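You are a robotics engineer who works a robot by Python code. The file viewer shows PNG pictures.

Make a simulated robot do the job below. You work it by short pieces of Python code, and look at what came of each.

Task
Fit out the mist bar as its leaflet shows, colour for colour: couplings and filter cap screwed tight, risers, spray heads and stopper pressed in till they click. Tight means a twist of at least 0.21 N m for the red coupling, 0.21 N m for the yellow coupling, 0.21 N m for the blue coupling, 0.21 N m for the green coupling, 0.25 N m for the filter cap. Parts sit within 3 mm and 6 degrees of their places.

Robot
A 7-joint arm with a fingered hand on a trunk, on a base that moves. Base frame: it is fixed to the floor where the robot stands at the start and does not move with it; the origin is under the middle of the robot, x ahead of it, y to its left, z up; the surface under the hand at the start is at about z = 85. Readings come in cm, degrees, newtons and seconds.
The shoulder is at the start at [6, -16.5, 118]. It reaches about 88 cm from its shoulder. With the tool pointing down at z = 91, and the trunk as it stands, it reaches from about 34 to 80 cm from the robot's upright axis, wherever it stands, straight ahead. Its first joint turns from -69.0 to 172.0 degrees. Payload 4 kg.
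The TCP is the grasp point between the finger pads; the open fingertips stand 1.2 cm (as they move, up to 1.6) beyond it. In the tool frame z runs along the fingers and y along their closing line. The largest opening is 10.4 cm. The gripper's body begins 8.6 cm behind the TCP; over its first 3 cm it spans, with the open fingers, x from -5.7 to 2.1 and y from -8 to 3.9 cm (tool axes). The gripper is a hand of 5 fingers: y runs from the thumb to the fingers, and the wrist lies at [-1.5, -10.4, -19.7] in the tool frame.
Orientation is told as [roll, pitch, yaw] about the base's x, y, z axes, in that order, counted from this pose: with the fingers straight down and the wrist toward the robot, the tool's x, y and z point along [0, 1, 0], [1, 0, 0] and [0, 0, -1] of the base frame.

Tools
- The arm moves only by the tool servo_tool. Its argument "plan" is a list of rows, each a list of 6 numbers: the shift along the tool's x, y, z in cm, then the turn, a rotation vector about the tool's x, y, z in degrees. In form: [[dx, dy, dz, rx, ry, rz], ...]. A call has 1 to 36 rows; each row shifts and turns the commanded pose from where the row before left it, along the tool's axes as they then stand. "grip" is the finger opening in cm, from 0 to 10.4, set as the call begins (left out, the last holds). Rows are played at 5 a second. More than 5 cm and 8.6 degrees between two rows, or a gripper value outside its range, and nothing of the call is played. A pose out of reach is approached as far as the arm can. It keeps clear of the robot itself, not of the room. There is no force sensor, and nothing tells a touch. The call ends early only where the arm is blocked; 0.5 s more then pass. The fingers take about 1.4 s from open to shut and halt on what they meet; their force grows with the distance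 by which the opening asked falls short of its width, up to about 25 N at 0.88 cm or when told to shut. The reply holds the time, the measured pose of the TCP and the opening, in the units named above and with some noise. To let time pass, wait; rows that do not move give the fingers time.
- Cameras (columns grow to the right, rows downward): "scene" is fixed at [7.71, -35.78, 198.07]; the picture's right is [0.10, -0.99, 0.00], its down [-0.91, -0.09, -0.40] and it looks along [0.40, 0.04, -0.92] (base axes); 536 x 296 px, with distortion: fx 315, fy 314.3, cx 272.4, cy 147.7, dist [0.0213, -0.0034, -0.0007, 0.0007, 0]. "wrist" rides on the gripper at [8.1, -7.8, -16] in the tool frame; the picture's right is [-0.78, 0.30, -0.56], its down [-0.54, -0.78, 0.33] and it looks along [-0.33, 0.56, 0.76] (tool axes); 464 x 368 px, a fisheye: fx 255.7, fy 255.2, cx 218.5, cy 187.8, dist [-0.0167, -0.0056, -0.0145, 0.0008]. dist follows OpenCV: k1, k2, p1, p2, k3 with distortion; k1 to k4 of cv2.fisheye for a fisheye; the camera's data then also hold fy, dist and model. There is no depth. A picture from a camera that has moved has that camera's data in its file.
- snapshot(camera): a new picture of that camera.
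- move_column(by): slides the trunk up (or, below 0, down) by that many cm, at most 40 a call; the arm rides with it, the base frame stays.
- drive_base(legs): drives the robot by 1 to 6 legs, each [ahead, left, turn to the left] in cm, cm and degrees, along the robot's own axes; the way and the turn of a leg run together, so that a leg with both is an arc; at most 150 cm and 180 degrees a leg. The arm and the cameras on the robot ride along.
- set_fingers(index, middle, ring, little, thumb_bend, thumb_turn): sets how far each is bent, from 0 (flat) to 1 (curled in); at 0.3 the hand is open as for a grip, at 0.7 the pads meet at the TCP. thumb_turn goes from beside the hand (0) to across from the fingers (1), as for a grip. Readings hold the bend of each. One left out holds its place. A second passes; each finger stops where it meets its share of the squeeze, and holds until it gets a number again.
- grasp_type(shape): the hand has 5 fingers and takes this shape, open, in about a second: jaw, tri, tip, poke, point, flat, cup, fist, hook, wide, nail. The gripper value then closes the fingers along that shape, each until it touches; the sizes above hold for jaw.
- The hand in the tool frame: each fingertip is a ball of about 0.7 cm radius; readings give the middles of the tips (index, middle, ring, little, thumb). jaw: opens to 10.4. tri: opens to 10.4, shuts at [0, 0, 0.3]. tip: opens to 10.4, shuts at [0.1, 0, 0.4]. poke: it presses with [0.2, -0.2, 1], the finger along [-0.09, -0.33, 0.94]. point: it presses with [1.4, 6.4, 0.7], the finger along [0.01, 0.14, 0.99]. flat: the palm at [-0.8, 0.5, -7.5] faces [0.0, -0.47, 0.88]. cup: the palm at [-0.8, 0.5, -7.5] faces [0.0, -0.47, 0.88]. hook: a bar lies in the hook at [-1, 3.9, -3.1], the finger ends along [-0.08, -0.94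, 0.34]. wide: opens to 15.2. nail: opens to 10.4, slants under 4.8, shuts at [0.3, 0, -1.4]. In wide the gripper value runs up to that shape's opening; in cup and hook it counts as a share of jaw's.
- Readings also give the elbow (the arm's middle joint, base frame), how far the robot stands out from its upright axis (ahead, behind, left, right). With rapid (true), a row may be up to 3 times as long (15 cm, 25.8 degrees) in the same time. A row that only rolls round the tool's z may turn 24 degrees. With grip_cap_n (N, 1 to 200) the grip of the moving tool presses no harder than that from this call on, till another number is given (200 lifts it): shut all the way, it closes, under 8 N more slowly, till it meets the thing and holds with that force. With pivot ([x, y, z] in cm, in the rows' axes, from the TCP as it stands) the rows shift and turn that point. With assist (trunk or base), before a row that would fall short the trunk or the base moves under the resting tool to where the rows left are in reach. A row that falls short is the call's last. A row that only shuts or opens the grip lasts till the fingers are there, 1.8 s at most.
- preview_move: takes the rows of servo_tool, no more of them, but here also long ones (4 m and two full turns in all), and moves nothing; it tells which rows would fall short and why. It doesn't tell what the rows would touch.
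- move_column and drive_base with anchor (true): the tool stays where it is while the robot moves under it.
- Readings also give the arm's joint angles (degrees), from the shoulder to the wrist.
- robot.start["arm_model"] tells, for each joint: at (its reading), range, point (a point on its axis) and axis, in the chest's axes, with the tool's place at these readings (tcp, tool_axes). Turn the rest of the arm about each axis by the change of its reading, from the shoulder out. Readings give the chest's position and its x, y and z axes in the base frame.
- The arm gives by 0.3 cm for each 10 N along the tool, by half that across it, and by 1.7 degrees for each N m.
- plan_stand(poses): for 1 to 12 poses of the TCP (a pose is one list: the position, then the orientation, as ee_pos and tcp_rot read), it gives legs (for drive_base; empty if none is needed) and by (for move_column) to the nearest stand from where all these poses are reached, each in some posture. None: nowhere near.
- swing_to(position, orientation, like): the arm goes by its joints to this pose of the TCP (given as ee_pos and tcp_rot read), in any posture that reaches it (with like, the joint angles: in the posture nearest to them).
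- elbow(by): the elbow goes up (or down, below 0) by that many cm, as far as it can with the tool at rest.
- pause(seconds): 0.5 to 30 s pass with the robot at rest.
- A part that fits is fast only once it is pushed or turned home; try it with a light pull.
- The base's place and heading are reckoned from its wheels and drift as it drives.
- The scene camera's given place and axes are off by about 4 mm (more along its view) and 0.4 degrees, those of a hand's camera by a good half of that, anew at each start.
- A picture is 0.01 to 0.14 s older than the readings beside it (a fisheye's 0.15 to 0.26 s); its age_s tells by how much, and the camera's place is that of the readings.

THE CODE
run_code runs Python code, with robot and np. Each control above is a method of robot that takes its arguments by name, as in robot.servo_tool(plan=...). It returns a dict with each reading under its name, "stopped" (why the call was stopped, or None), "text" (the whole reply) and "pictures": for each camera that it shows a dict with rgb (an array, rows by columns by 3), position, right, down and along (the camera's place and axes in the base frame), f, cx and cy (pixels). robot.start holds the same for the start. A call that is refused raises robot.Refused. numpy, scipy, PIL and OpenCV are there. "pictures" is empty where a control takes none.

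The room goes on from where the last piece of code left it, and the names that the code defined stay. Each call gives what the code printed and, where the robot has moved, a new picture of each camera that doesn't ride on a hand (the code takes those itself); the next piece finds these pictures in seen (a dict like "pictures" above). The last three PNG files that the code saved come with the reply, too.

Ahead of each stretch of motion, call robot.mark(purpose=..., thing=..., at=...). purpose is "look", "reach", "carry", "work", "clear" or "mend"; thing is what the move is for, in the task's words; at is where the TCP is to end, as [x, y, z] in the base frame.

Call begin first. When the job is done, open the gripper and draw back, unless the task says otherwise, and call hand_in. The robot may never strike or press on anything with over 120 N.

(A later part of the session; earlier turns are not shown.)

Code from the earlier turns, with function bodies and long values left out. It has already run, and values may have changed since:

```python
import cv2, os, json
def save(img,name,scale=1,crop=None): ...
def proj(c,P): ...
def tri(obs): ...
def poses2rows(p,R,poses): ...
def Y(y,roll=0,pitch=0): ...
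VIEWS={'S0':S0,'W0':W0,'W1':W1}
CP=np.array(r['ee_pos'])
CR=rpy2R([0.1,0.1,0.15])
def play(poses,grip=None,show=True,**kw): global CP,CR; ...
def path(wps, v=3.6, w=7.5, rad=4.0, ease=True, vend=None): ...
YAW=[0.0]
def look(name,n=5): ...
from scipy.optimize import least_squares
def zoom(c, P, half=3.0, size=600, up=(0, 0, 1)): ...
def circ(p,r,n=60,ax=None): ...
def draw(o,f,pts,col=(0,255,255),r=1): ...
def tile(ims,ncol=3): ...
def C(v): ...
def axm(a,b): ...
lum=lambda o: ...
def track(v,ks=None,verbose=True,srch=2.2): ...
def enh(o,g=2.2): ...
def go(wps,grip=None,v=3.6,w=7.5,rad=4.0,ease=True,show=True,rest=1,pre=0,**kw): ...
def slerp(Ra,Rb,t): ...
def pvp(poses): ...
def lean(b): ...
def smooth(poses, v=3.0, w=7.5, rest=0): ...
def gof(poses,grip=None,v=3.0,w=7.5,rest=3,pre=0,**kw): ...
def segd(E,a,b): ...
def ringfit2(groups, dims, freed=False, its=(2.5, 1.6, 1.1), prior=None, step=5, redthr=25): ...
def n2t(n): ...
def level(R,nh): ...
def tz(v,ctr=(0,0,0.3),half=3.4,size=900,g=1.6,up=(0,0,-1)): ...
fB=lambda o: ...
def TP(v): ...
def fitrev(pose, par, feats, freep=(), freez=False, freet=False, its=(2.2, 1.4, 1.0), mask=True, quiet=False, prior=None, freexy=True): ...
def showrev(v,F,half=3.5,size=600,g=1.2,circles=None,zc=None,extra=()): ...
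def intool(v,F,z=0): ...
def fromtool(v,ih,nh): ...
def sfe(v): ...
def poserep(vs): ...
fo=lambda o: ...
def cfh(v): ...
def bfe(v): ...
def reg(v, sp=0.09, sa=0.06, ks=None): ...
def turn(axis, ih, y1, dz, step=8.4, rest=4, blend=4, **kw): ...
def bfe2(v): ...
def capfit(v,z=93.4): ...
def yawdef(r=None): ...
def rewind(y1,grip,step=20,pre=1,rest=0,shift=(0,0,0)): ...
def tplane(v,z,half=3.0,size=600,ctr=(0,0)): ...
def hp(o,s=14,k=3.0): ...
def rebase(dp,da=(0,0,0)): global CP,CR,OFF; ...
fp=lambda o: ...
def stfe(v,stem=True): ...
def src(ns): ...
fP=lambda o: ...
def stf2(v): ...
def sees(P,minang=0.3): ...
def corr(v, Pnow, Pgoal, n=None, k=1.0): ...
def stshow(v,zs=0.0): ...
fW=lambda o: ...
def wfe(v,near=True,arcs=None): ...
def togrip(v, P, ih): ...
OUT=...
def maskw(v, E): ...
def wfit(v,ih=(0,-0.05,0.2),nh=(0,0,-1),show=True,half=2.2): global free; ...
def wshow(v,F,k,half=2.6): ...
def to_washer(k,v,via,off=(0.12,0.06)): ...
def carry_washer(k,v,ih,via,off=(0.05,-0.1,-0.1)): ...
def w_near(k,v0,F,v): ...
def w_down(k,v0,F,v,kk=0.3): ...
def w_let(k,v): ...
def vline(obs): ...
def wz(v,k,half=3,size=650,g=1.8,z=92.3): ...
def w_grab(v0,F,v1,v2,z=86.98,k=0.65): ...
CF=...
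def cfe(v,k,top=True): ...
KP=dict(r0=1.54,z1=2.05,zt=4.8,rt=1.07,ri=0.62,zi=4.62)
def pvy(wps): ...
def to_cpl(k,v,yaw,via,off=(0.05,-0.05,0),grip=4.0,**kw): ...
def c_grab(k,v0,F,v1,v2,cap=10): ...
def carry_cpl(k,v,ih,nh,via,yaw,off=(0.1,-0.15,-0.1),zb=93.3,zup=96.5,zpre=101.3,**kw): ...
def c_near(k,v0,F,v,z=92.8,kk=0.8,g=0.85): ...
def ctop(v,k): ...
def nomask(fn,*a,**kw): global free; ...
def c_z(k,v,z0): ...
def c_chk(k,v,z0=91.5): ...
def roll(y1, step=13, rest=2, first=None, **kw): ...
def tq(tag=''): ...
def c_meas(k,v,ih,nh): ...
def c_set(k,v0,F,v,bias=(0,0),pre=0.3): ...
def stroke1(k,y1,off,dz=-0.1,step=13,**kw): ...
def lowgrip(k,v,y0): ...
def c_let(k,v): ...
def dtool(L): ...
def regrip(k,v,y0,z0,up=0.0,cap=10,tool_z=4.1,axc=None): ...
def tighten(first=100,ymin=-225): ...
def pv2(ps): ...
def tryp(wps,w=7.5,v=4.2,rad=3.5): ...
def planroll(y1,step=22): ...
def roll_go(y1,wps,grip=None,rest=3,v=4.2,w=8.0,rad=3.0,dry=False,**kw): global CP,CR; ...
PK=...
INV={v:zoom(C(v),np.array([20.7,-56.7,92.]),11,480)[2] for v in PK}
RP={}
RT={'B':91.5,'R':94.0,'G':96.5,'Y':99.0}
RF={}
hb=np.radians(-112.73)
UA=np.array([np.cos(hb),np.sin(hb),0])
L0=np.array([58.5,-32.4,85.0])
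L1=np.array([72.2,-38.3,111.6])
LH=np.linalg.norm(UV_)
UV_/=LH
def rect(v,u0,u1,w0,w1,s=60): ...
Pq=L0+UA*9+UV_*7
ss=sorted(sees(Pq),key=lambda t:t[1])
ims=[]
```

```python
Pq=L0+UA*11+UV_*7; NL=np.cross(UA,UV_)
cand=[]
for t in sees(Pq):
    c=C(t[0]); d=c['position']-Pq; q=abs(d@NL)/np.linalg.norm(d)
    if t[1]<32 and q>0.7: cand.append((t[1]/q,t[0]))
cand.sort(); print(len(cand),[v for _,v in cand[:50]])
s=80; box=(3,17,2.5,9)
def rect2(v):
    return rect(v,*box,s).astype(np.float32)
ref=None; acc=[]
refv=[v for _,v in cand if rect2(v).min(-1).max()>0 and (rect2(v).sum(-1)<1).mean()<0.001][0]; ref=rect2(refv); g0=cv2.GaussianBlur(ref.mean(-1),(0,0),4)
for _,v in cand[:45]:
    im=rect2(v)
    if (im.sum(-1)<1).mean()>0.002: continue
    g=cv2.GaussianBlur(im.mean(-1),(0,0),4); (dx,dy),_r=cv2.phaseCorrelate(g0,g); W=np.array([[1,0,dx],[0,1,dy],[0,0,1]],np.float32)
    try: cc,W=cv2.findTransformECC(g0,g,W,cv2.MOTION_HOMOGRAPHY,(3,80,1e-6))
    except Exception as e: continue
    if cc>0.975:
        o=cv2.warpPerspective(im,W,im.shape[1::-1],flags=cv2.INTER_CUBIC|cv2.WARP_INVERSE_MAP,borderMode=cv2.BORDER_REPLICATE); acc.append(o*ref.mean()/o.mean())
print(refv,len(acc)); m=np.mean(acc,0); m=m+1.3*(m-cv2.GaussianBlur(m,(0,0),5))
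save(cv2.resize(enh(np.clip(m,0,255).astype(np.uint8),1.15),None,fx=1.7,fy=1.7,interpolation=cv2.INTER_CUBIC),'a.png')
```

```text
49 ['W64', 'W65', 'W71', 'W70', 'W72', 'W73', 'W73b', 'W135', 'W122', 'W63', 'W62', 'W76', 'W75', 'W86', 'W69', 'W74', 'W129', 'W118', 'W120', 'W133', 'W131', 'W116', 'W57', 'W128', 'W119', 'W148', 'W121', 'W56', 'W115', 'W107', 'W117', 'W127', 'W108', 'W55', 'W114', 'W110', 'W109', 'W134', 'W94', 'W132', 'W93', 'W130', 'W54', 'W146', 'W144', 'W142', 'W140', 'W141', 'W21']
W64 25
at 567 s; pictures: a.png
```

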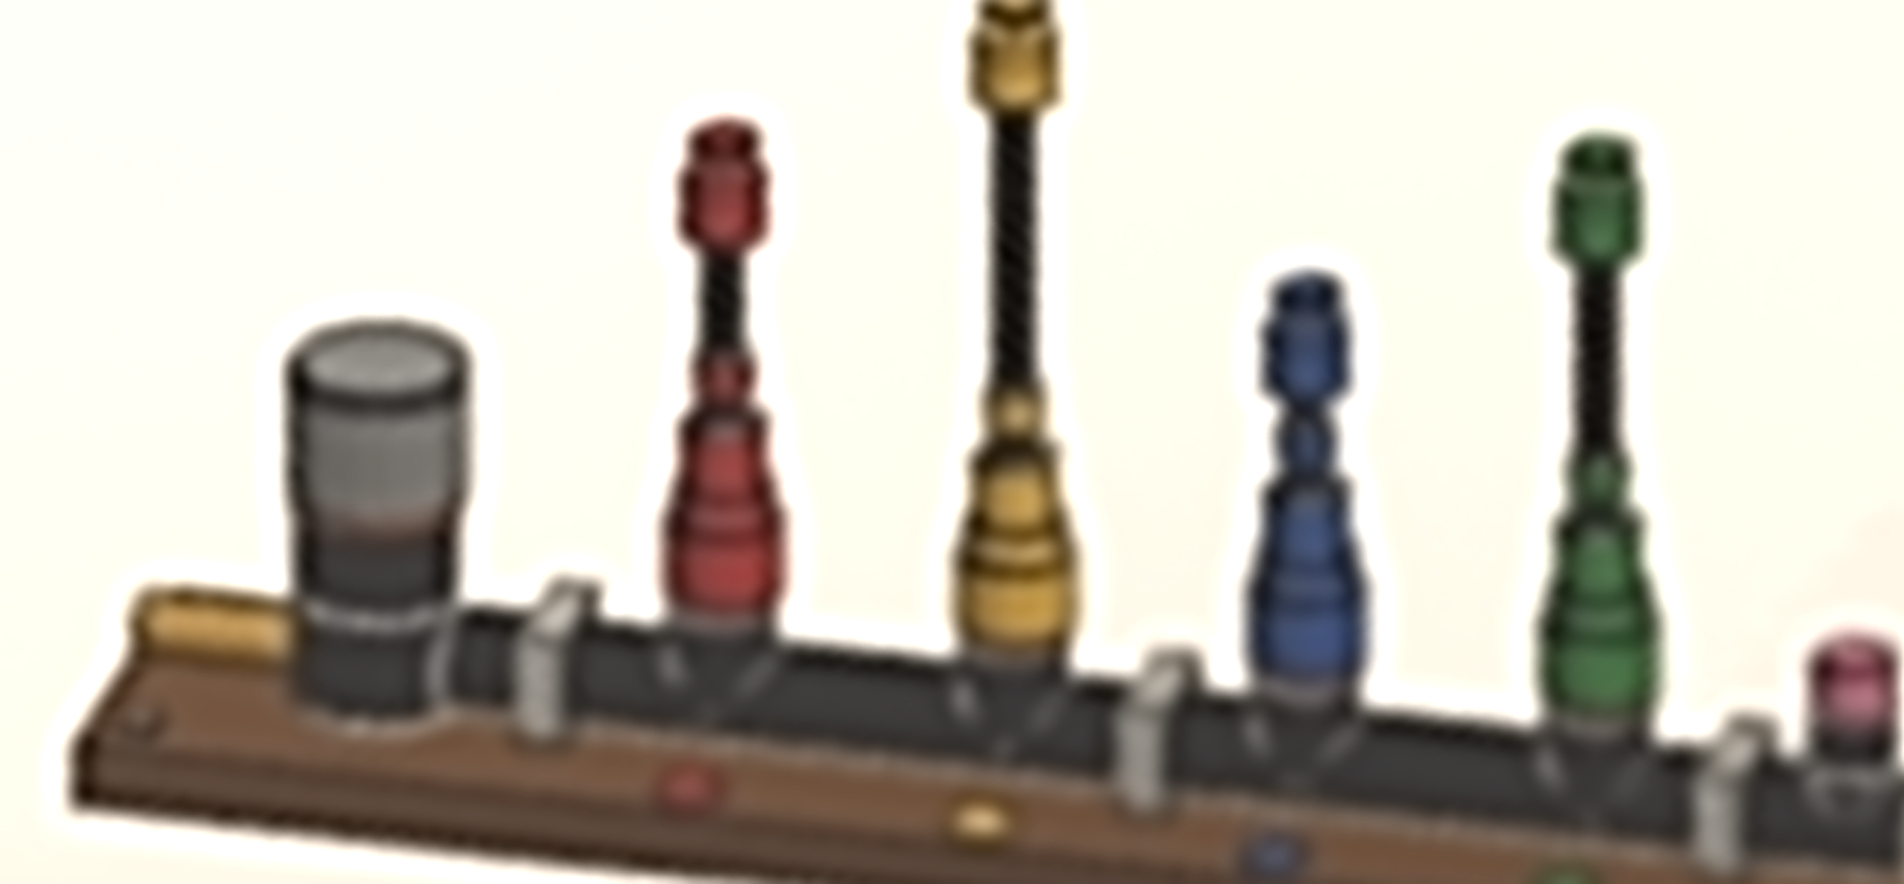

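```python
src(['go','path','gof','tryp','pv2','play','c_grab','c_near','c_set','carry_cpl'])
RK={'B':np.array([23.72,-50.39]),'R':np.array([22.09,-55.10]),'G':np.array([20.50,-59.82]),'Y':np.array([18.88,-64.53])}
for y in (-50,-55,-60,-70,-90):
    print(y,tryp([((*CP[:2],99.5),-88),((*RK['Y'],103),y),((*RK['Y'],96.3),y)]))
```

```text
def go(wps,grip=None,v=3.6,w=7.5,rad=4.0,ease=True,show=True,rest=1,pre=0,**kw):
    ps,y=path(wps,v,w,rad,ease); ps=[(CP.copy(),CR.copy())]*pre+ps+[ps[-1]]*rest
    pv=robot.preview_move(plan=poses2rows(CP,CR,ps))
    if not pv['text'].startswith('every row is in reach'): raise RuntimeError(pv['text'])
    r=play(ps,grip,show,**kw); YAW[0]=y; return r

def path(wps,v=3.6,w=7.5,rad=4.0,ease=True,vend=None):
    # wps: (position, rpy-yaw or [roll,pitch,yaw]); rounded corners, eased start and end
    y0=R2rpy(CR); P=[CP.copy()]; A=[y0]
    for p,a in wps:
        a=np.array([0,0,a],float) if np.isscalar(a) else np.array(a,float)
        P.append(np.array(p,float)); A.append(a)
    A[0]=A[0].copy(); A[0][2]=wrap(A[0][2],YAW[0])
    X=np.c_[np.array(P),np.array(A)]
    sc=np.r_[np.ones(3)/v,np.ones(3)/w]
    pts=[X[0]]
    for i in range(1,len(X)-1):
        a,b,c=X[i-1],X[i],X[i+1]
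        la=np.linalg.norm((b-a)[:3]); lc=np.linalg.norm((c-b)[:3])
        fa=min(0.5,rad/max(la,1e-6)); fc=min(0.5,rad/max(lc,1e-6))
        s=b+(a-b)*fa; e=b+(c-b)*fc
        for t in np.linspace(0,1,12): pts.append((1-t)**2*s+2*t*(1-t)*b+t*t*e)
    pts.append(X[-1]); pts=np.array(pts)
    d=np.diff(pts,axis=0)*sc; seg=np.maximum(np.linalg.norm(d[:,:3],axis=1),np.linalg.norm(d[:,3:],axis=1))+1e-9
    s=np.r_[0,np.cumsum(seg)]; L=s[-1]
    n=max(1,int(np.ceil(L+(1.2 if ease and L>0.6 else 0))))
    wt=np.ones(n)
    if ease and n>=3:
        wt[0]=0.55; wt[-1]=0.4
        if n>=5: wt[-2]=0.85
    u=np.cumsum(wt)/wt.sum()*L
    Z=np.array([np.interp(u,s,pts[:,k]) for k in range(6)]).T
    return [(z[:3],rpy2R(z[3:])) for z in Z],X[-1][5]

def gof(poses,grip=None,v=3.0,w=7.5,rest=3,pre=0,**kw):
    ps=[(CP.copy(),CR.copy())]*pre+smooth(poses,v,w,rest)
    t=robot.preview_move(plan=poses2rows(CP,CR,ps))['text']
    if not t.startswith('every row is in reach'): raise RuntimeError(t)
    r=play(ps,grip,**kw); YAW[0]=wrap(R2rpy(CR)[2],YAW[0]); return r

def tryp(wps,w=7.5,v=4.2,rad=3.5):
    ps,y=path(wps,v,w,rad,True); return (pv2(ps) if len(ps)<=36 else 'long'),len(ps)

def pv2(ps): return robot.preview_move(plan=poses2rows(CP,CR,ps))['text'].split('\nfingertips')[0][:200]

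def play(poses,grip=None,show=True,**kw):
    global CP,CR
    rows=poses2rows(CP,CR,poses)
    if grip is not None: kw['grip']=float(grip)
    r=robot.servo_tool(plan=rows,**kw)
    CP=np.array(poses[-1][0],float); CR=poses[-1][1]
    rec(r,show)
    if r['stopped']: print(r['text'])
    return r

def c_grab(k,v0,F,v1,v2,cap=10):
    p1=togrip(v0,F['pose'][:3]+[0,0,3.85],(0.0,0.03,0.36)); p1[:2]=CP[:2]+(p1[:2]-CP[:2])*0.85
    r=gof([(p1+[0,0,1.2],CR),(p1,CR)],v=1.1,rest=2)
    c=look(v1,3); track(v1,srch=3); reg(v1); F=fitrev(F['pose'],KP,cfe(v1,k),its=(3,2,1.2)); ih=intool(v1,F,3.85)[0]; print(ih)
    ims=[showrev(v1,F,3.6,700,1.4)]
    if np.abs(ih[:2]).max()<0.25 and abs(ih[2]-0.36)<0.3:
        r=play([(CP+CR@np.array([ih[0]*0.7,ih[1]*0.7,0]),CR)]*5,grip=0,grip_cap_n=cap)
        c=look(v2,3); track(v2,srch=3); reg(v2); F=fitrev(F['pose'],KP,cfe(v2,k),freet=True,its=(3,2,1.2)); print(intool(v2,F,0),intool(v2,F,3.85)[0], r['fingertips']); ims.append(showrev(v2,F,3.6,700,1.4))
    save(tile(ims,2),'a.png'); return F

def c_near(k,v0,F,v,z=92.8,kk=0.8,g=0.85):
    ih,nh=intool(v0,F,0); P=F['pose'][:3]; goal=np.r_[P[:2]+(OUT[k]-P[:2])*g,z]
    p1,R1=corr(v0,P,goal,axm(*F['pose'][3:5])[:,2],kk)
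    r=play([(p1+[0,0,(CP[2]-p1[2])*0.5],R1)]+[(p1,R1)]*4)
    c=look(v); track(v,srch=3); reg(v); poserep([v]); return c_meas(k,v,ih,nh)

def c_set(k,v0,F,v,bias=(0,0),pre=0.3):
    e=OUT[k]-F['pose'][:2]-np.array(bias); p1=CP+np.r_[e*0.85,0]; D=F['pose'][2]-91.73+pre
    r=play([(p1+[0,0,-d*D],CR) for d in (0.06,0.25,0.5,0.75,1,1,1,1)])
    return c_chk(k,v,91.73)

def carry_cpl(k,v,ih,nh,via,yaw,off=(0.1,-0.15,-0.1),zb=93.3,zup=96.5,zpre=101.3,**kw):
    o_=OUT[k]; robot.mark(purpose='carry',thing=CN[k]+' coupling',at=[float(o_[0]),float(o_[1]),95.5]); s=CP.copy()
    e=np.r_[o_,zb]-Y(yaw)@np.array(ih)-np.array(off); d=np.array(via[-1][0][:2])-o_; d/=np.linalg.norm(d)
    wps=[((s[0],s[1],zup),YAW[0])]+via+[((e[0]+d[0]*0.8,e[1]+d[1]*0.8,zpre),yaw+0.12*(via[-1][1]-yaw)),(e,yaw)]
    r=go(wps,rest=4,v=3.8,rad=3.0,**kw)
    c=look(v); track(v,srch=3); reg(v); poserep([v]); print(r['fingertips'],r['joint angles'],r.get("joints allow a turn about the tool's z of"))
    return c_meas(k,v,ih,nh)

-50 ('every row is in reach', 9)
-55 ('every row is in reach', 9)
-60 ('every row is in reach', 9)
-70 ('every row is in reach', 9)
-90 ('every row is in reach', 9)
at 567 s; pictures: scene
```

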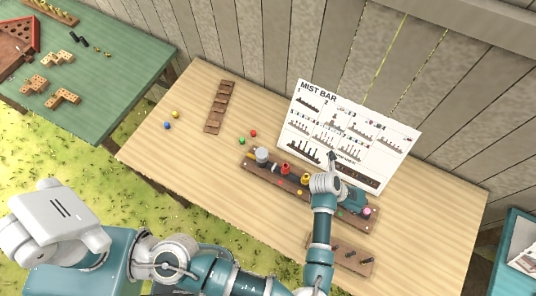

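```python
ZG={'Y':96.4,'G':93.9,'R':91.4,'B':90.5}   # TCP height for the grip in the rack
def pvl(wps):
    ps=[(np.array(p,float),Y(y)) for p,y in wps]
    return robot.preview_move(plan=poses2rows(CP,CR,ps))['text']
print(pvl([((*CP[:2],103),-88),((*RK['Y'],103),-70),((*RK['Y'],96.3),-70)]))
for k in 'YGRB':
    out=[]
    for y in (-30,-40,-45,-50,-55,-60,-70):
        t=pvl([((*CP[:2],103),-88),((*RK[k],103),-80),((*RK[k],ZG[k]),y),((*RK[k],ZG[k]+8),y)]); out.append((y,t.startswith('every')))
    print('rack',k,out)
    out=[]
    for y in (-10,-15,-23,-30,-40,-60):
        t=pvl([((*CP[:2],108),-88),((*OUT[k],108),-70),((*OUT[k],ZG[k]+12),y),((*OUT[k],ZG[k]+8),y)]); out.append((y,t.startswith('every')))
    print('bar',k,out)
```

```text
every row is in reach
fingertips at the last pose, as now bent (base frame): [[20.5, -67.0, 96.0], [18.9, -67.6, 96.0], [16.1, -64.8, 102.0], [14.9, -65.1, 102.6], [17.6, -62.0, 96.1]]
rack Y [(-30, False), (-40, False), (-45, False), (-50, True), (-55, True), (-60, True), (-70, True)]
bar Y [(-10, True), (-15, True), (-23, True), (-30, True), (-40, True), (-60, True)]
rack G [(-30, False), (-40, False), (-45, True), (-50, True), (-55, True), (-60, True), (-70, True)]
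bar G [(-10, False), (-15, False), (-23, False), (-30, True), (-40, True), (-60, True)]
rack R [(-30, False), (-40, True), (-45, True), (-50, True), (-55, True), (-60, True), (-70, True)]
bar R [(-10, True), (-15, True), (-23, True), (-30, True), (-40, True), (-60, True)]
rack B [(-30, True), (-40, True), (-45, True), (-50, True), (-55, True), (-60, True), (-70, True)]
bar B [(-10, False), (-15, True), (-23, True), (-30, True), (-40, True), (-60, True)]
at 567 s; pictures: scene
```

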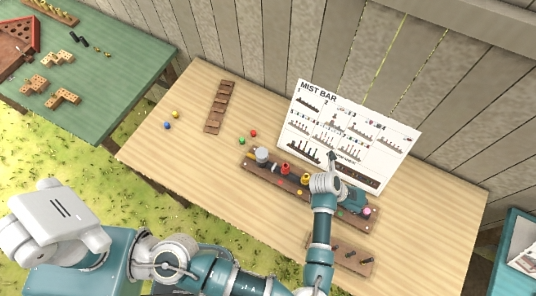

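```python
RL={'B':4.52,'R':7.03,'G':9.55,'Y':12.05}
def rpar(k): return dict(r=0.585,rc=0.72,z1=1.25,z2=2.1,zt=RL[k],rt=0.55,zb=-1.5)
def rfe(v,k,zlo=2.5,bottom=False,top=True,sides=(1,-1)):
    fe=[('s',v,(1.35,1.95),'rc',(1,-1),1,CF[k]),('c',v,'z1','rc',[(-60,60)],1,CF[k])]
    if RL[k]-0.3>zlo: fe.append(('s',v,(zlo,RL[k]-0.3),'r',sides,-1,lum))
    if top: fe.append(('c',v,'zt','rt',[(110,250)],0))
    if bottom: fe+=[('s',v,(-1.2,0.4),'r',(1,-1),-1,lum),('c',v,'zb','rt',[(-60,60)],-1,lum)]
    return fe
k='Y'; y=-70
robot.mark(purpose='reach',thing='yellow riser',at=[float(RK[k][0]),float(RK[k][1]),ZG[k]])
e=np.r_[RK[k],ZG[k]]-np.array([-0.08,-0.12,0.05])
r=go([((*CP[:2],100.0),-90),((e[0]+2.0,e[1]+0.6,103.5),y-2),((e[0],e[1],101.5),y),(e,y)],rest=4,v=3.6,rad=2.5)
v='W152'; c=look(v,4); track(v,srch=3); reg(v); poserep([v]); print(r['joint angles'])
F=nomask(fitrev,[*RK[k],87,0,0],rpar(k),rfe(v,k),its=(3,2,1.2)); print(intool(v,F,ZG[k]-0.37-87))
save(np.hstack([showrev(v,F,4.2,736,1.5,zc=8),cv2.resize(c['rgb'],None,fx=2,fy=2,interpolation=cv2.INTER_CUBIC)]),'a.png')
```

```text
t 570.7 pos [18.78, -64.54, 96.46] rot [0.4, -0.1, -70.3] w 4.26 stopped None | meas-cmd [-0.18 -0.13  0.11] [ 0.04 -0.41 -0.3 ]
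W152 dG(1.5) sc4(1.3)
W152 true-cmd [-0.24 -0.11  0.03] [-0.03 -0.49 -0.29] | read-cmd [-0.18 -0.13  0.11]
[118.0, 139.5, -93.6, 105.2, -127.3, 77.7, -147.4]
pose [ 18.829 -64.582  87.   ] [0. 0.] sd [0.01 0.01 0.   0.   0.  ] {} e 0.30 n 140
(array([0.08278856, 0.09632839, 0.34734549]), array([ 0.00782431,  0.00332481, -0.99996386]))
at 571 s; pictures: scene, a.png
```

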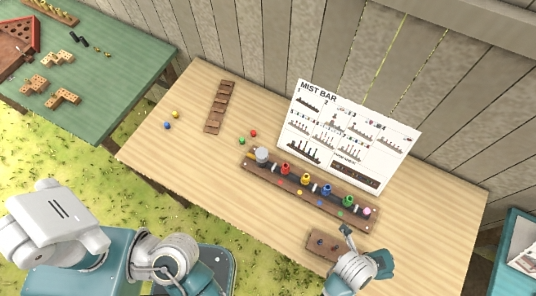

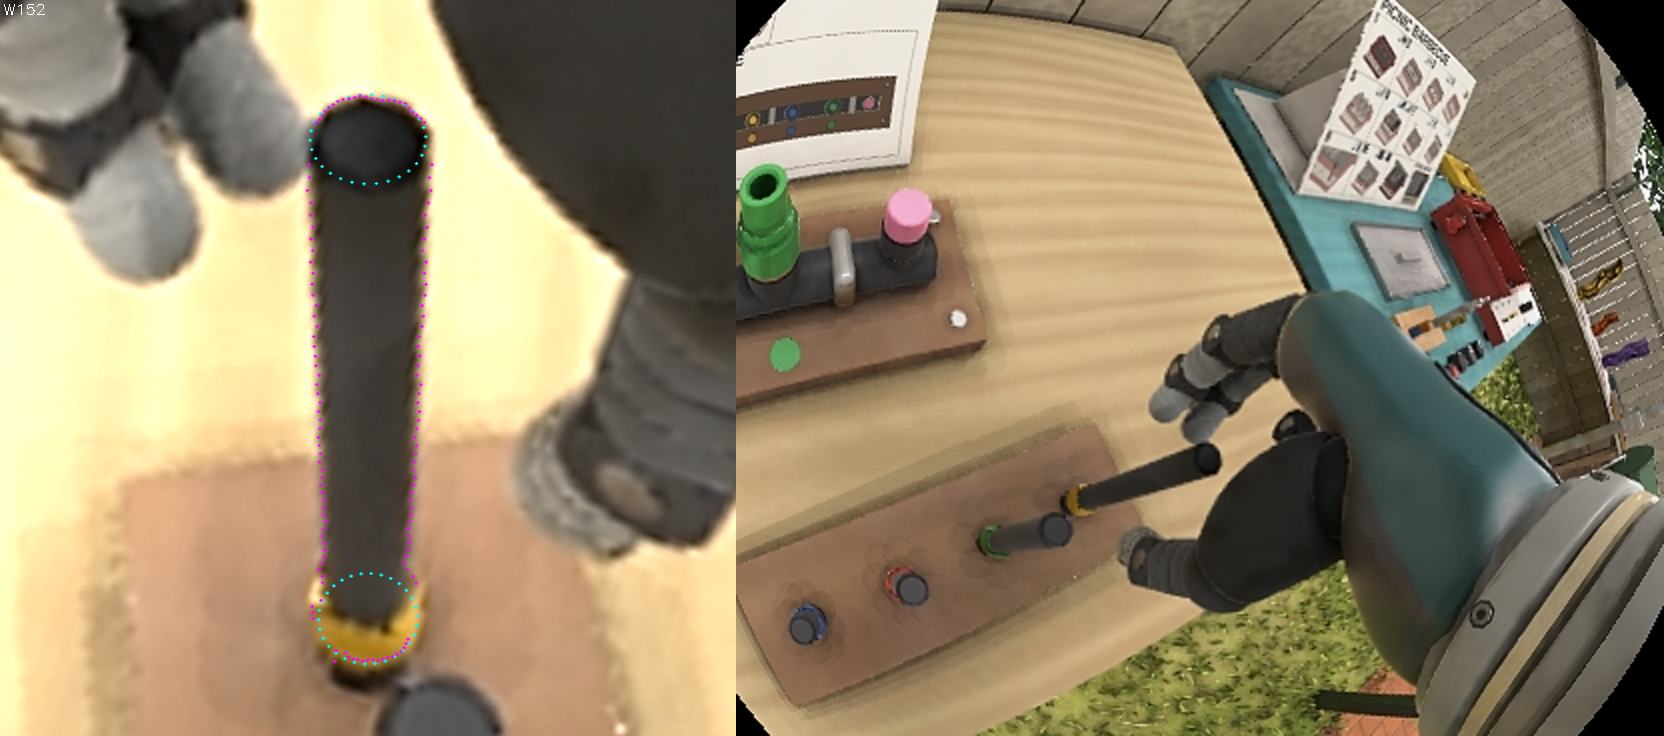

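```python
for kk in 'BRGY':
    fe=list(RF[kk]['feats'])+([('c','W152','zt','rt',[(0,354)],0)] if kk!='Y' else rfe('W152','Y'))
    G_=nomask(fitrev,RF[kk]['pose'],RF[kk]['par'],fe,freep=['r','rc','z1','zt','rt'],freet=True,its=(3,2,1.2)); RF[kk]=G_
F0=F
r=play([(CP+CR@np.array([0.06,0,0]),CR)]*7,grip=0,grip_cap_n=6); print(r['fingertips'])
v='W153'; c=look(v,4); track(v,srch=3); reg(v); poserep([v])
F=fitrev(F0['pose'],rpar(k),rfe(v,k),its=(3,2,1.2),freet=True); print(intool(v,F,ZG[k]-0.37-87))
save(np.hstack([showrev(v,F,4.2,736,1.5,zc=8),cv2.resize(c['rgb'],None,fx=2,fy=2,interpolation=cv2.INTER_CUBIC)]),'a.png')
```

```text
pose [ 23.771 -50.426  87.   ] [-1.1 -1.3] sd [0.04 0.03 0.   0.45 0.6 ] {'r': 0.58, 'rc': 0.72, 'z1': 1.25, 'zt': 4.47, 'rt': 0.59} e 0.26 n 324
pose [ 22.139 -55.111  87.   ] [-0.3 -0.5] sd [0.03 0.02 0.   0.17 0.26] {'r': 0.58, 'rc': 0.71, 'z1': 1.27, 'zt': 6.98, 'rt': 0.59} e 0.30 n 454
pose [ 20.529 -59.838  87.   ] [-0.4 -0.4] sd [0.03 0.01 0.   0.11 0.19] {'r': 0.57, 'rc': 0.7, 'z1': 1.25, 'zt': 9.55, 'rt': 0.6} e 0.27 n 321
pose [ 18.871 -64.559  87.   ] [-0.5  0. ] sd [0.02 0.01 0.   0.12 0.12] {'r': 0.58, 'rc': 0.7, 'z1': 1.35, 'zt': 12.13, 'rt': 0.58} e 0.29 n 341
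t 574.2 pos [18.77, -64.54, 96.45] rot [0.4, -0.1, -70.3] w 0.09 stopped None | meas-cmd [-0.25 -0.15  0.1 ] [ 0.04 -0.41 -0.3 ]
[[0.9, 0.42, 0.55], [-0.84, 0.63, 0.35], [-2.58, -0.46, -6.48], [-3.76, -0.56, -6.92], [-0.07, -1.41, 0.37]]
W153 dG(0.5) sc3(0.2) sc4(0.2)
W153 true-cmd [-0.19 -0.13  0.06] [-0.04 -0.5  -0.28] | read-cmd [-0.25 -0.15  0.1 ]
pose [ 18.748 -64.559  87.   ] [-1.5 -0.4] sd [0.02 0.02 0.   0.2  0.13] {} e 0.26 n 86
(array([-0.07609961, -0.23111905,  0.37816816]), array([ 0.00953596, -0.02352026, -0.99967788]))
at 574 s; pictures: scene, a.png
```

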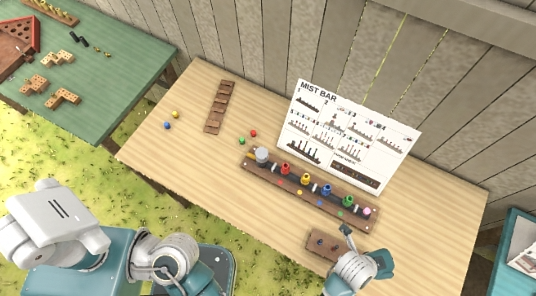

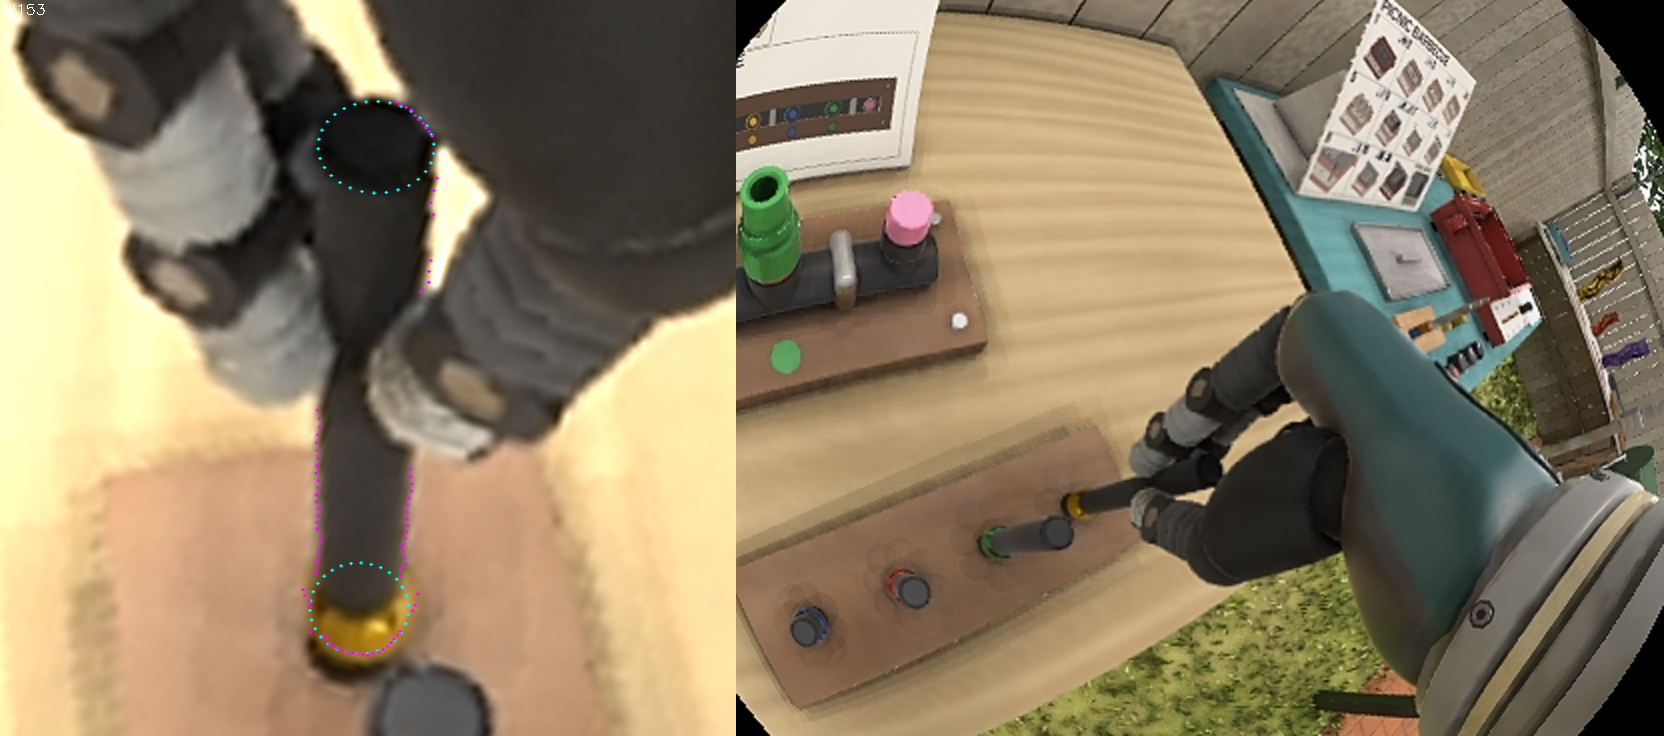

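```python
ihY=intool(v,F,ZG[k]-0.37-87)[0]; ZC=ZG[k]-0.37-87
robot.mark(purpose='carry',thing='yellow riser',at=[float(OUT[k][0]),float(OUT[k][1]),105.3])
s=CP+CR@np.array([0.0,0.25,0]); y2=-55
e=np.r_[OUT[k],108.2]-Y(y2)@np.r_[ihY[:2],0]-np.array([-0.05,-0.2,0.05])
ps0=[(CP+(s-CP)*a+[0,0,dz],CR.copy()) for a,dz in ((0.6,0.35),(1,1.1),(1,2.1))]
sv=CP.copy(); CP=ps0[-1][0].copy()
ps1,yy=path([((s[0],s[1],101.0),-70),((23,-63.5,106),-68),((34,-53.5,109.5),-61),((e[0]-0.6,e[1]-0.6,109.5),y2),(e,y2)],3.4,7.5,3.0,True); CP=sv
ps=ps0+ps1+[ps1[-1]]*4; t=pv2(ps); print(len(ps),t); assert t.startswith('every')
r=play(ps); YAW[0]=yy; print(r['fingertips'],r['joint angles'])
v='W154'; c=look(v,5); track(v,srch=3); reg(v); poserep([v])
p0=fromtool(v,ihY+np.array([0,0,ZC]),[0,0,-1]); print(p0)
o,f,_=zoom(C(v),np.r_[OUT[k],98.5],3.5,736); o=enh(o,1.4)
draw(o,f,circ(np.r_[OUT[k],95.95],1.07,30)); draw(o,f,circ(p0[:3]+[0,0,1.25],0.72,30)); draw(o,f,circ(p0[:3]+[0,0,-1.5],0.6,30))
save(np.hstack([o,cv2.resize(c['rgb'],None,fx=2,fy=2,interpolation=cv2.INTER_CUBIC)]),'a.png')
```

```text
20 every row is in reach
t 579.1 pos [43.81, -43.93, 108.24] rot [0.3, -0.3, -55.0] w 0.05 stopped None | meas-cmd [-0.2  -0.04  0.09] [-0.07 -0.42  0.  ]
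[[0.85, 0.12, 0.39], [-0.94, 0.48, 0.35], [-2.5, -0.51, -6.34], [-3.64, -0.62, -6.91], [-0.08, -1.53, 0.29]] [109.4, 100.5, -86.7, 121.3, -118.0, 99.2, -112.2]
W154 dR(0.7) dY(0.8) dB(0.7)
W154 true-cmd [-0.01 -0.14  0.07] [-0.12 -0.43 -0.07] | read-cmd [-0.2  -0.04  0.09]
[ 43.8826849  -43.8959513   98.80977708  -0.12070342  -0.43332919]
at 579 s; pictures: scene, a.png
```

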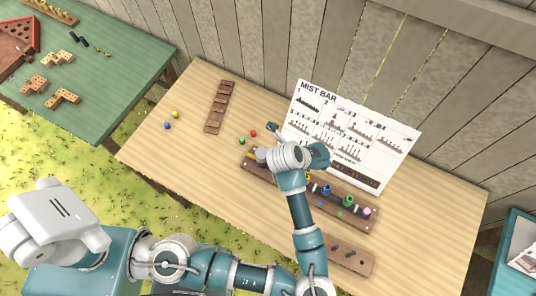

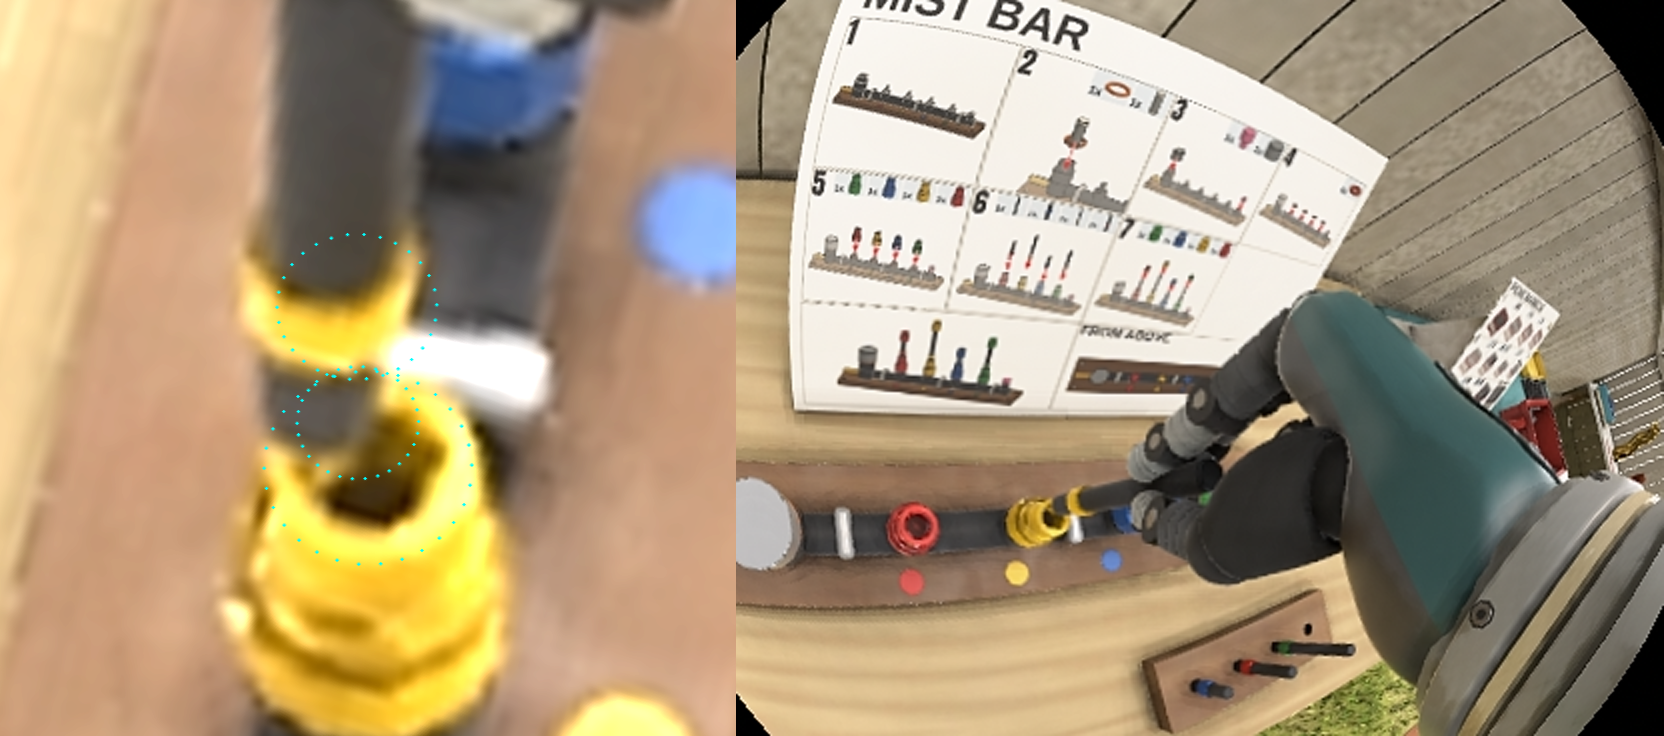

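```python
def tipc(t):
    t=np.array(t)[[0,1,4]]; o=least_squares(lambda u:np.linalg.norm(t[:,:2]-u[:2],axis=1)-u[2],[0,0,1.2]); return np.r_[o.x[:2],t[:,2].mean()],o.x[2]
ZB=-1.4
def r_meas(k,v,zc,nh=(0,0,-1),freeb=False,freez=False,bottom=True,show=True,its=(3.5,2,1.2),sg=0.06):
    g,rr=tipc(VIEWS[v]['tips']); g[2]=0.37; p,R=TP(v); G=p+R@g; nh=np.array(nh,float)
    p0=fromtool(v,g-nh*zc,nh); par=rpar(k); par.update(zb=ZB,rb=0.52,rc=0.73)
    def prior(y):
        d=y[:3]+axm(*y[3:5])[:,2]*zc-G; return np.r_[d[:2]/sg*0.5*2,d[2]/(0.15 if freez else 0.01)*0.5]
    fe=[('s',v,(1.35,1.95),'rc',(1,-1),1,CF[k]),('c',v,'z1','rc',[(-60,60)],1,CF[k]),('c',v,'z2','r',[(-60,60)],-1,CF[k])]
    if zc-1.8>2.9: fe.append(('s',v,(2.9,zc-1.8),'r',(1,-1),0))
    if bottom: fe+=[('s',v,(-0.9,0.1),'r',(1,-1),-1,CF[k]),('c',v,'zb','rb',[(-54,54)],-1,CF[k])]
    F=fitrev(p0,par,fe,freep=(['zb'] if freeb else []),freez=True,freet=True,its=its,prior=prior)
    A=axm(*F['pose'][3:5]); F['bot']=F['pose'][:3]+A[:,2]*F['par']['zb']; F['n']=A[:,2]; F['nh']=R.T@A[:,2]
    print(v,'tips centre',np.round(g[:2],2),'r %.2f'%rr,'axis at grip',np.round(intool(v,F,zc)[0],2),'bottom-outlet',np.round(F['bot']-np.r_[OUT[k],0],2))
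    if show: save(np.hstack([showrev(v,F,3.2,736,1.3,zc=0,extra=[(np.r_[OUT[k],95.95],1.07),(np.r_[OUT[k],95.85],0.63)]),cv2.resize(VIEWS[v]['rgb'],None,fx=2,fy=2,interpolation=cv2.INTER_CUBIC)]),'a.png')
    return F
F=r_meas('Y','W154',ZC,freeb=True)
Fc=fitrev([*OUT['Y'],91.15,0,0],KP,[('c','W154','zt','rt',[(-100,140)],0),('c','W154','zi','ri',[(-40,120)],-1,lum),('s','W154',(0.3,1.5),'r0',(1,-1),1,CF['Y'])],its=(2,1.2)); print(Fc['pose'][:2]-OUT['Y'])
```

```text
pose [ 44.076 -44.217  98.832] [-2.5 -2.1] sd [0.03 0.03 0.01 0.44 0.38] {'zb': -1.78} e 0.54 n 96
W154 tips centre [-0.18 -0.38] r 1.15 axis at grip [-0.11 -0.31  0.37] bottom-outlet [ 0.37 -0.35 97.06]
pose [ 43.702 -43.935  91.15 ] [0. 0.] sd [0.01 0.01 0.   0.   0.  ] {} e 0.18 n 74
[-0.06807187  0.00538278]
at 579 s; pictures: a.png
```

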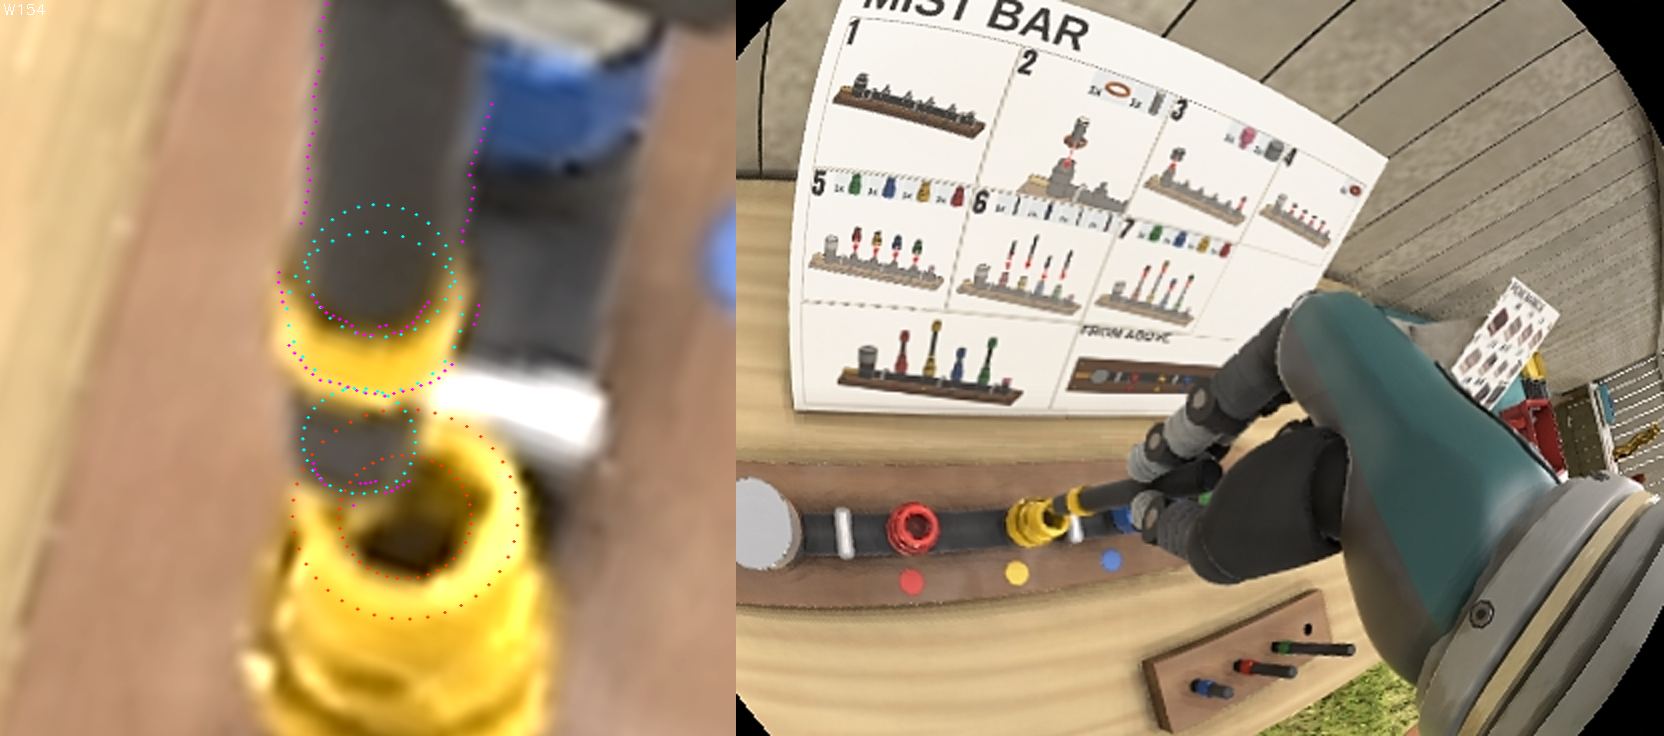

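```python
def colfe(v,k,fn=None):
    fn=fn or CF[k]
    return [('c',v,'z1','rc',[(-66,66)],1,fn),('c',v,'z2','r',[(-66,66)],-1,fn)]
for fn,nm in ((CF['Y'],'chroma'),(lum,'lum')):
    par=rpar('Y'); par.update(rc=0.73,r=0.6)
    print(nm)
    for vs in (['W152'],['W149'],['W136'],['W149','W136','W123']):
        fe=sum([colfe(v_,'Y',fn) for v_ in vs],[])
        G_=nomask(fitrev,RF['Y']['pose'],par,fe,freep=['z1','z2'],freexy=False,its=(2.5,1.5,1.2))
ims=[]
for v_,P in (('W152',np.r_[18.87,-64.56,88.3]),('W153',np.r_[18.8,-64.56,88.3]),('W154',np.r_[44.05,-44.2,99.0])):
    ims.append(zoom(C(v_),P,1.9,640)[0])
save(tile(ims,3),'a.png')
```

```text
chroma
pose [ 18.871 -64.559  87.   ] [-0.5  0. ] sd [0. 0. 0. 0. 0.] {'z1': 1.5, 'z2': 2.14} e 0.36 n 37
pose [ 18.871 -64.559  87.   ] [-0.5  0. ] sd [0. 0. 0. 0. 0.] {'z1': 1.45, 'z2': 2.25} e 0.15 n 39
pose [ 18.871 -64.559  87.   ] [-0.5  0. ] sd [0. 0. 0. 0. 0.] {'z1': 1.29, 'z2': 2.14} e 0.25 n 42
pose [ 18.871 -64.559  87.   ] [-0.5  0. ] sd [0. 0. 0. 0. 0.] {'z1': 1.36, 'z2': 2.2} e 0.44 n 123
lum
pose [ 18.871 -64.559  87.   ] [-0.5  0. ] sd [0. 0. 0. 0. 0.] {'z1': 1.22, 'z2': 2.33} e 0.29 n 42
pose [ 18.871 -64.559  87.   ] [-0.5  0. ] sd [0. 0. 0. 0. 0.] {'z1': 1.27, 'z2': 2.41} e 0.15 n 45
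pose [ 18.871 -64.559  87.   ] [-0.5  0. ] sd [0. 0. 0. 0. 0.] {'z1': 1.16, 'z2': 2.34} e 0.15 n 39
pose [ 18.871 -64.559  87.   ] [-0.5  0. ] sd [0. 0. 0. 0. 0.] {'z1': 1.2, 'z2': 2.36} e 0.30 n 123
at 579 s; pictures: a.png
```

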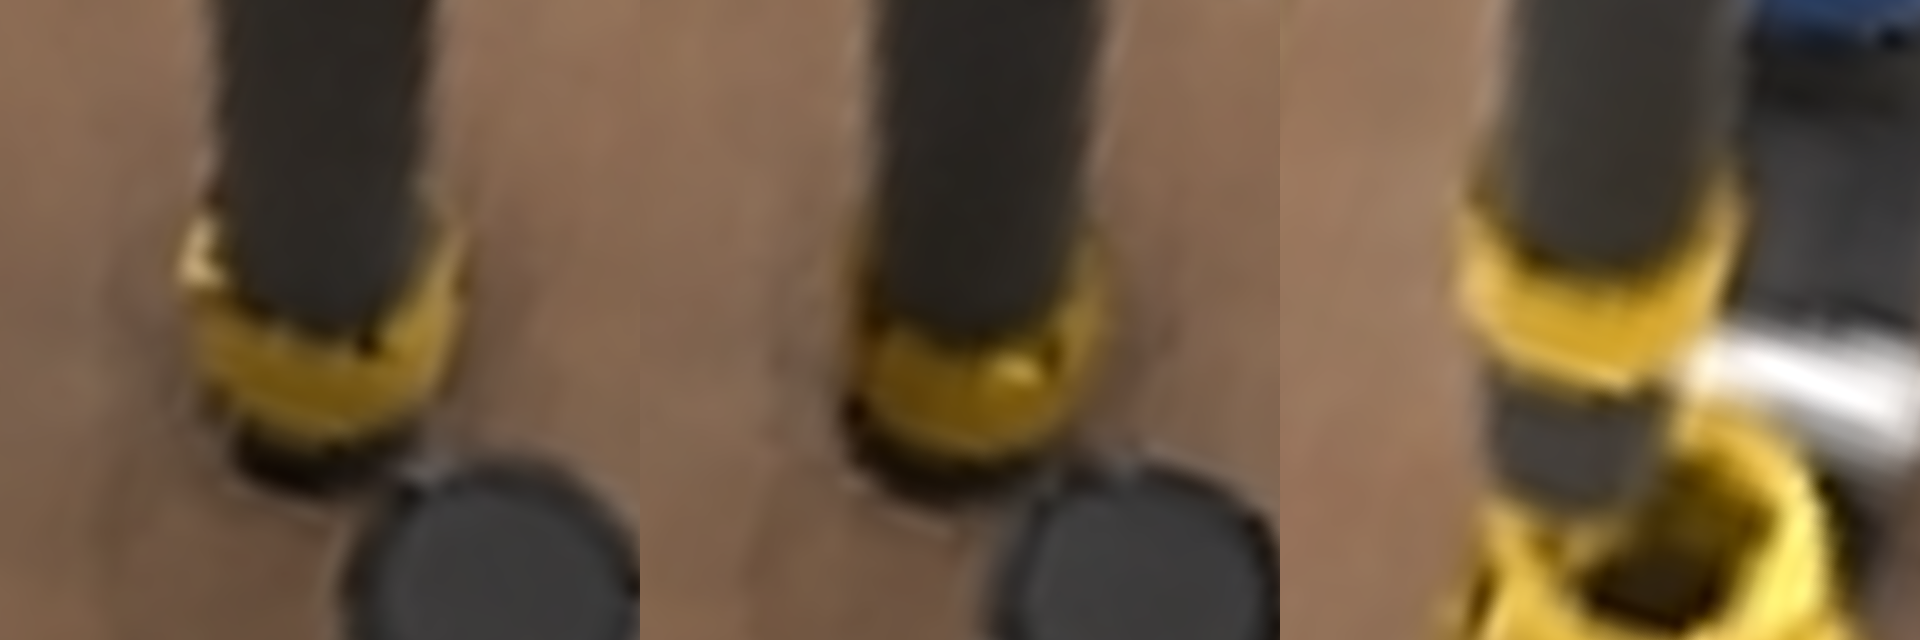

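```python
vmax=lambda p:np.asarray(p).max(-1)
def r_meas(k,v,zc,nh=(0,0,-1),freeb=False,freez=False,bottom=False,show=True,its=(3.5,2,1.2),sg=0.06,sides=(1,-1),fn=vmax,rodfn=None):
    g,rr=tipc(VIEWS[v]['tips']); g[2]=0.37; p,R=TP(v); G=p+R@g; nh=np.array(nh,float)
    p0=fromtool(v,g-nh*zc,nh); par=rpar(k); par.update(zb=ZB,rb=0.55,rc=0.73,r=0.6,z1=1.22,z2=2.33)
    def prior(y):
        d=y[:3]+axm(*y[3:5])[:,2]*zc-G; return np.r_[d[:2]/sg,d[2]/(0.15 if freez else 0.01)*0.5]
    fe=[('c',v,'z1','rc',[(-60,60)],1,fn),('c',v,'z2','r',[(-66,66)],-1,fn)]
    if zc-1.8>3.1 and sides: fe.append(('s',v,(3.1,zc-1.8),'r',sides,-1,rodfn or vmax))
    if bottom: fe+=[('c',v,'zb','rb',[(-54,54)],-1,fn)]
    F=fitrev(p0,par,fe,freep=(['zb'] if freeb else []),freez=True,freet=True,its=its,prior=prior)
    A=axm(*F['pose'][3:5]); F['bot']=F['pose'][:3]+A[:,2]*F['par']['zb']; F['n']=A[:,2]; F['nh']=R.T@A[:,2]
    print(v,'tips centre',np.round(g[:2],2),'r %.2f'%rr,'axis at grip',np.round(intool(v,F,zc)[0],2),'bottom-outlet',np.round(F['bot']-np.r_[OUT[k],0],2))
    if show: save(np.hstack([showrev(v,F,3.0,736,1.15,zc=0,circles=[('z1','rc'),('z2','r'),('zb','rb')],extra=[(np.r_[OUT[k],95.95],1.07),(np.r_[OUT[k],95.85],0.63)]),cv2.resize(VIEWS[v]['rgb'],None,fx=2,fy=2,interpolation=cv2.INTER_CUBIC)]),'a.png')
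    return F
F=r_meas('Y','W154',ZC,sides=(-1,)); F=r_meas('Y','W154',ZC,sides=(1,)); F=r_meas('Y','W154',ZC,sides=()); F=r_meas('Y','W154',ZC,F['nh'],sides=(-1,),bottom=True,freeb=True)
```

```text
pose [ 44.205 -44.072  98.835] [-1.7 -3.3] sd [0.03 0.02 0.01 0.28 0.4 ] {} e 0.22 n 58
W154 tips centre [-0.18 -0.38] r 1.15 axis at grip [-0.15 -0.36  0.37] bottom-outlet [ 0.52 -0.17 97.44]
pose [ 44.054 -44.058  98.833] [-1.6 -3.1] sd [0.08 0.03 0.01 0.31 1.06] {} e 0.25 n 37
W154 tips centre [-0.18 -0.38] r 1.15 axis at grip [-0.24 -0.43  0.37] bottom-outlet [ 0.36 -0.16 97.44]
pose [ 44.116 -44.086  98.833] [-1.7 -3. ] sd [0.04 0.02 0.01 0.28 0.35] {} e 0.18 n 26
W154 tips centre [-0.18 -0.38] r 1.15 axis at grip [-0.18 -0.38  0.37] bottom-outlet [ 0.42 -0.19 97.44]
pose [ 44.209 -44.075  98.836] [-1.7 -3.4] sd [0.02 0.02 0.01 0.28 0.3 ] {'zb': -1.3} e 0.26 n 78
W154 tips centre [-0.18 -0.38] r 1.15 axis at grip [-0.15 -0.37  0.37] bottom-outlet [ 0.52 -0.17 97.54]
at 579 s; pictures: a.png
```

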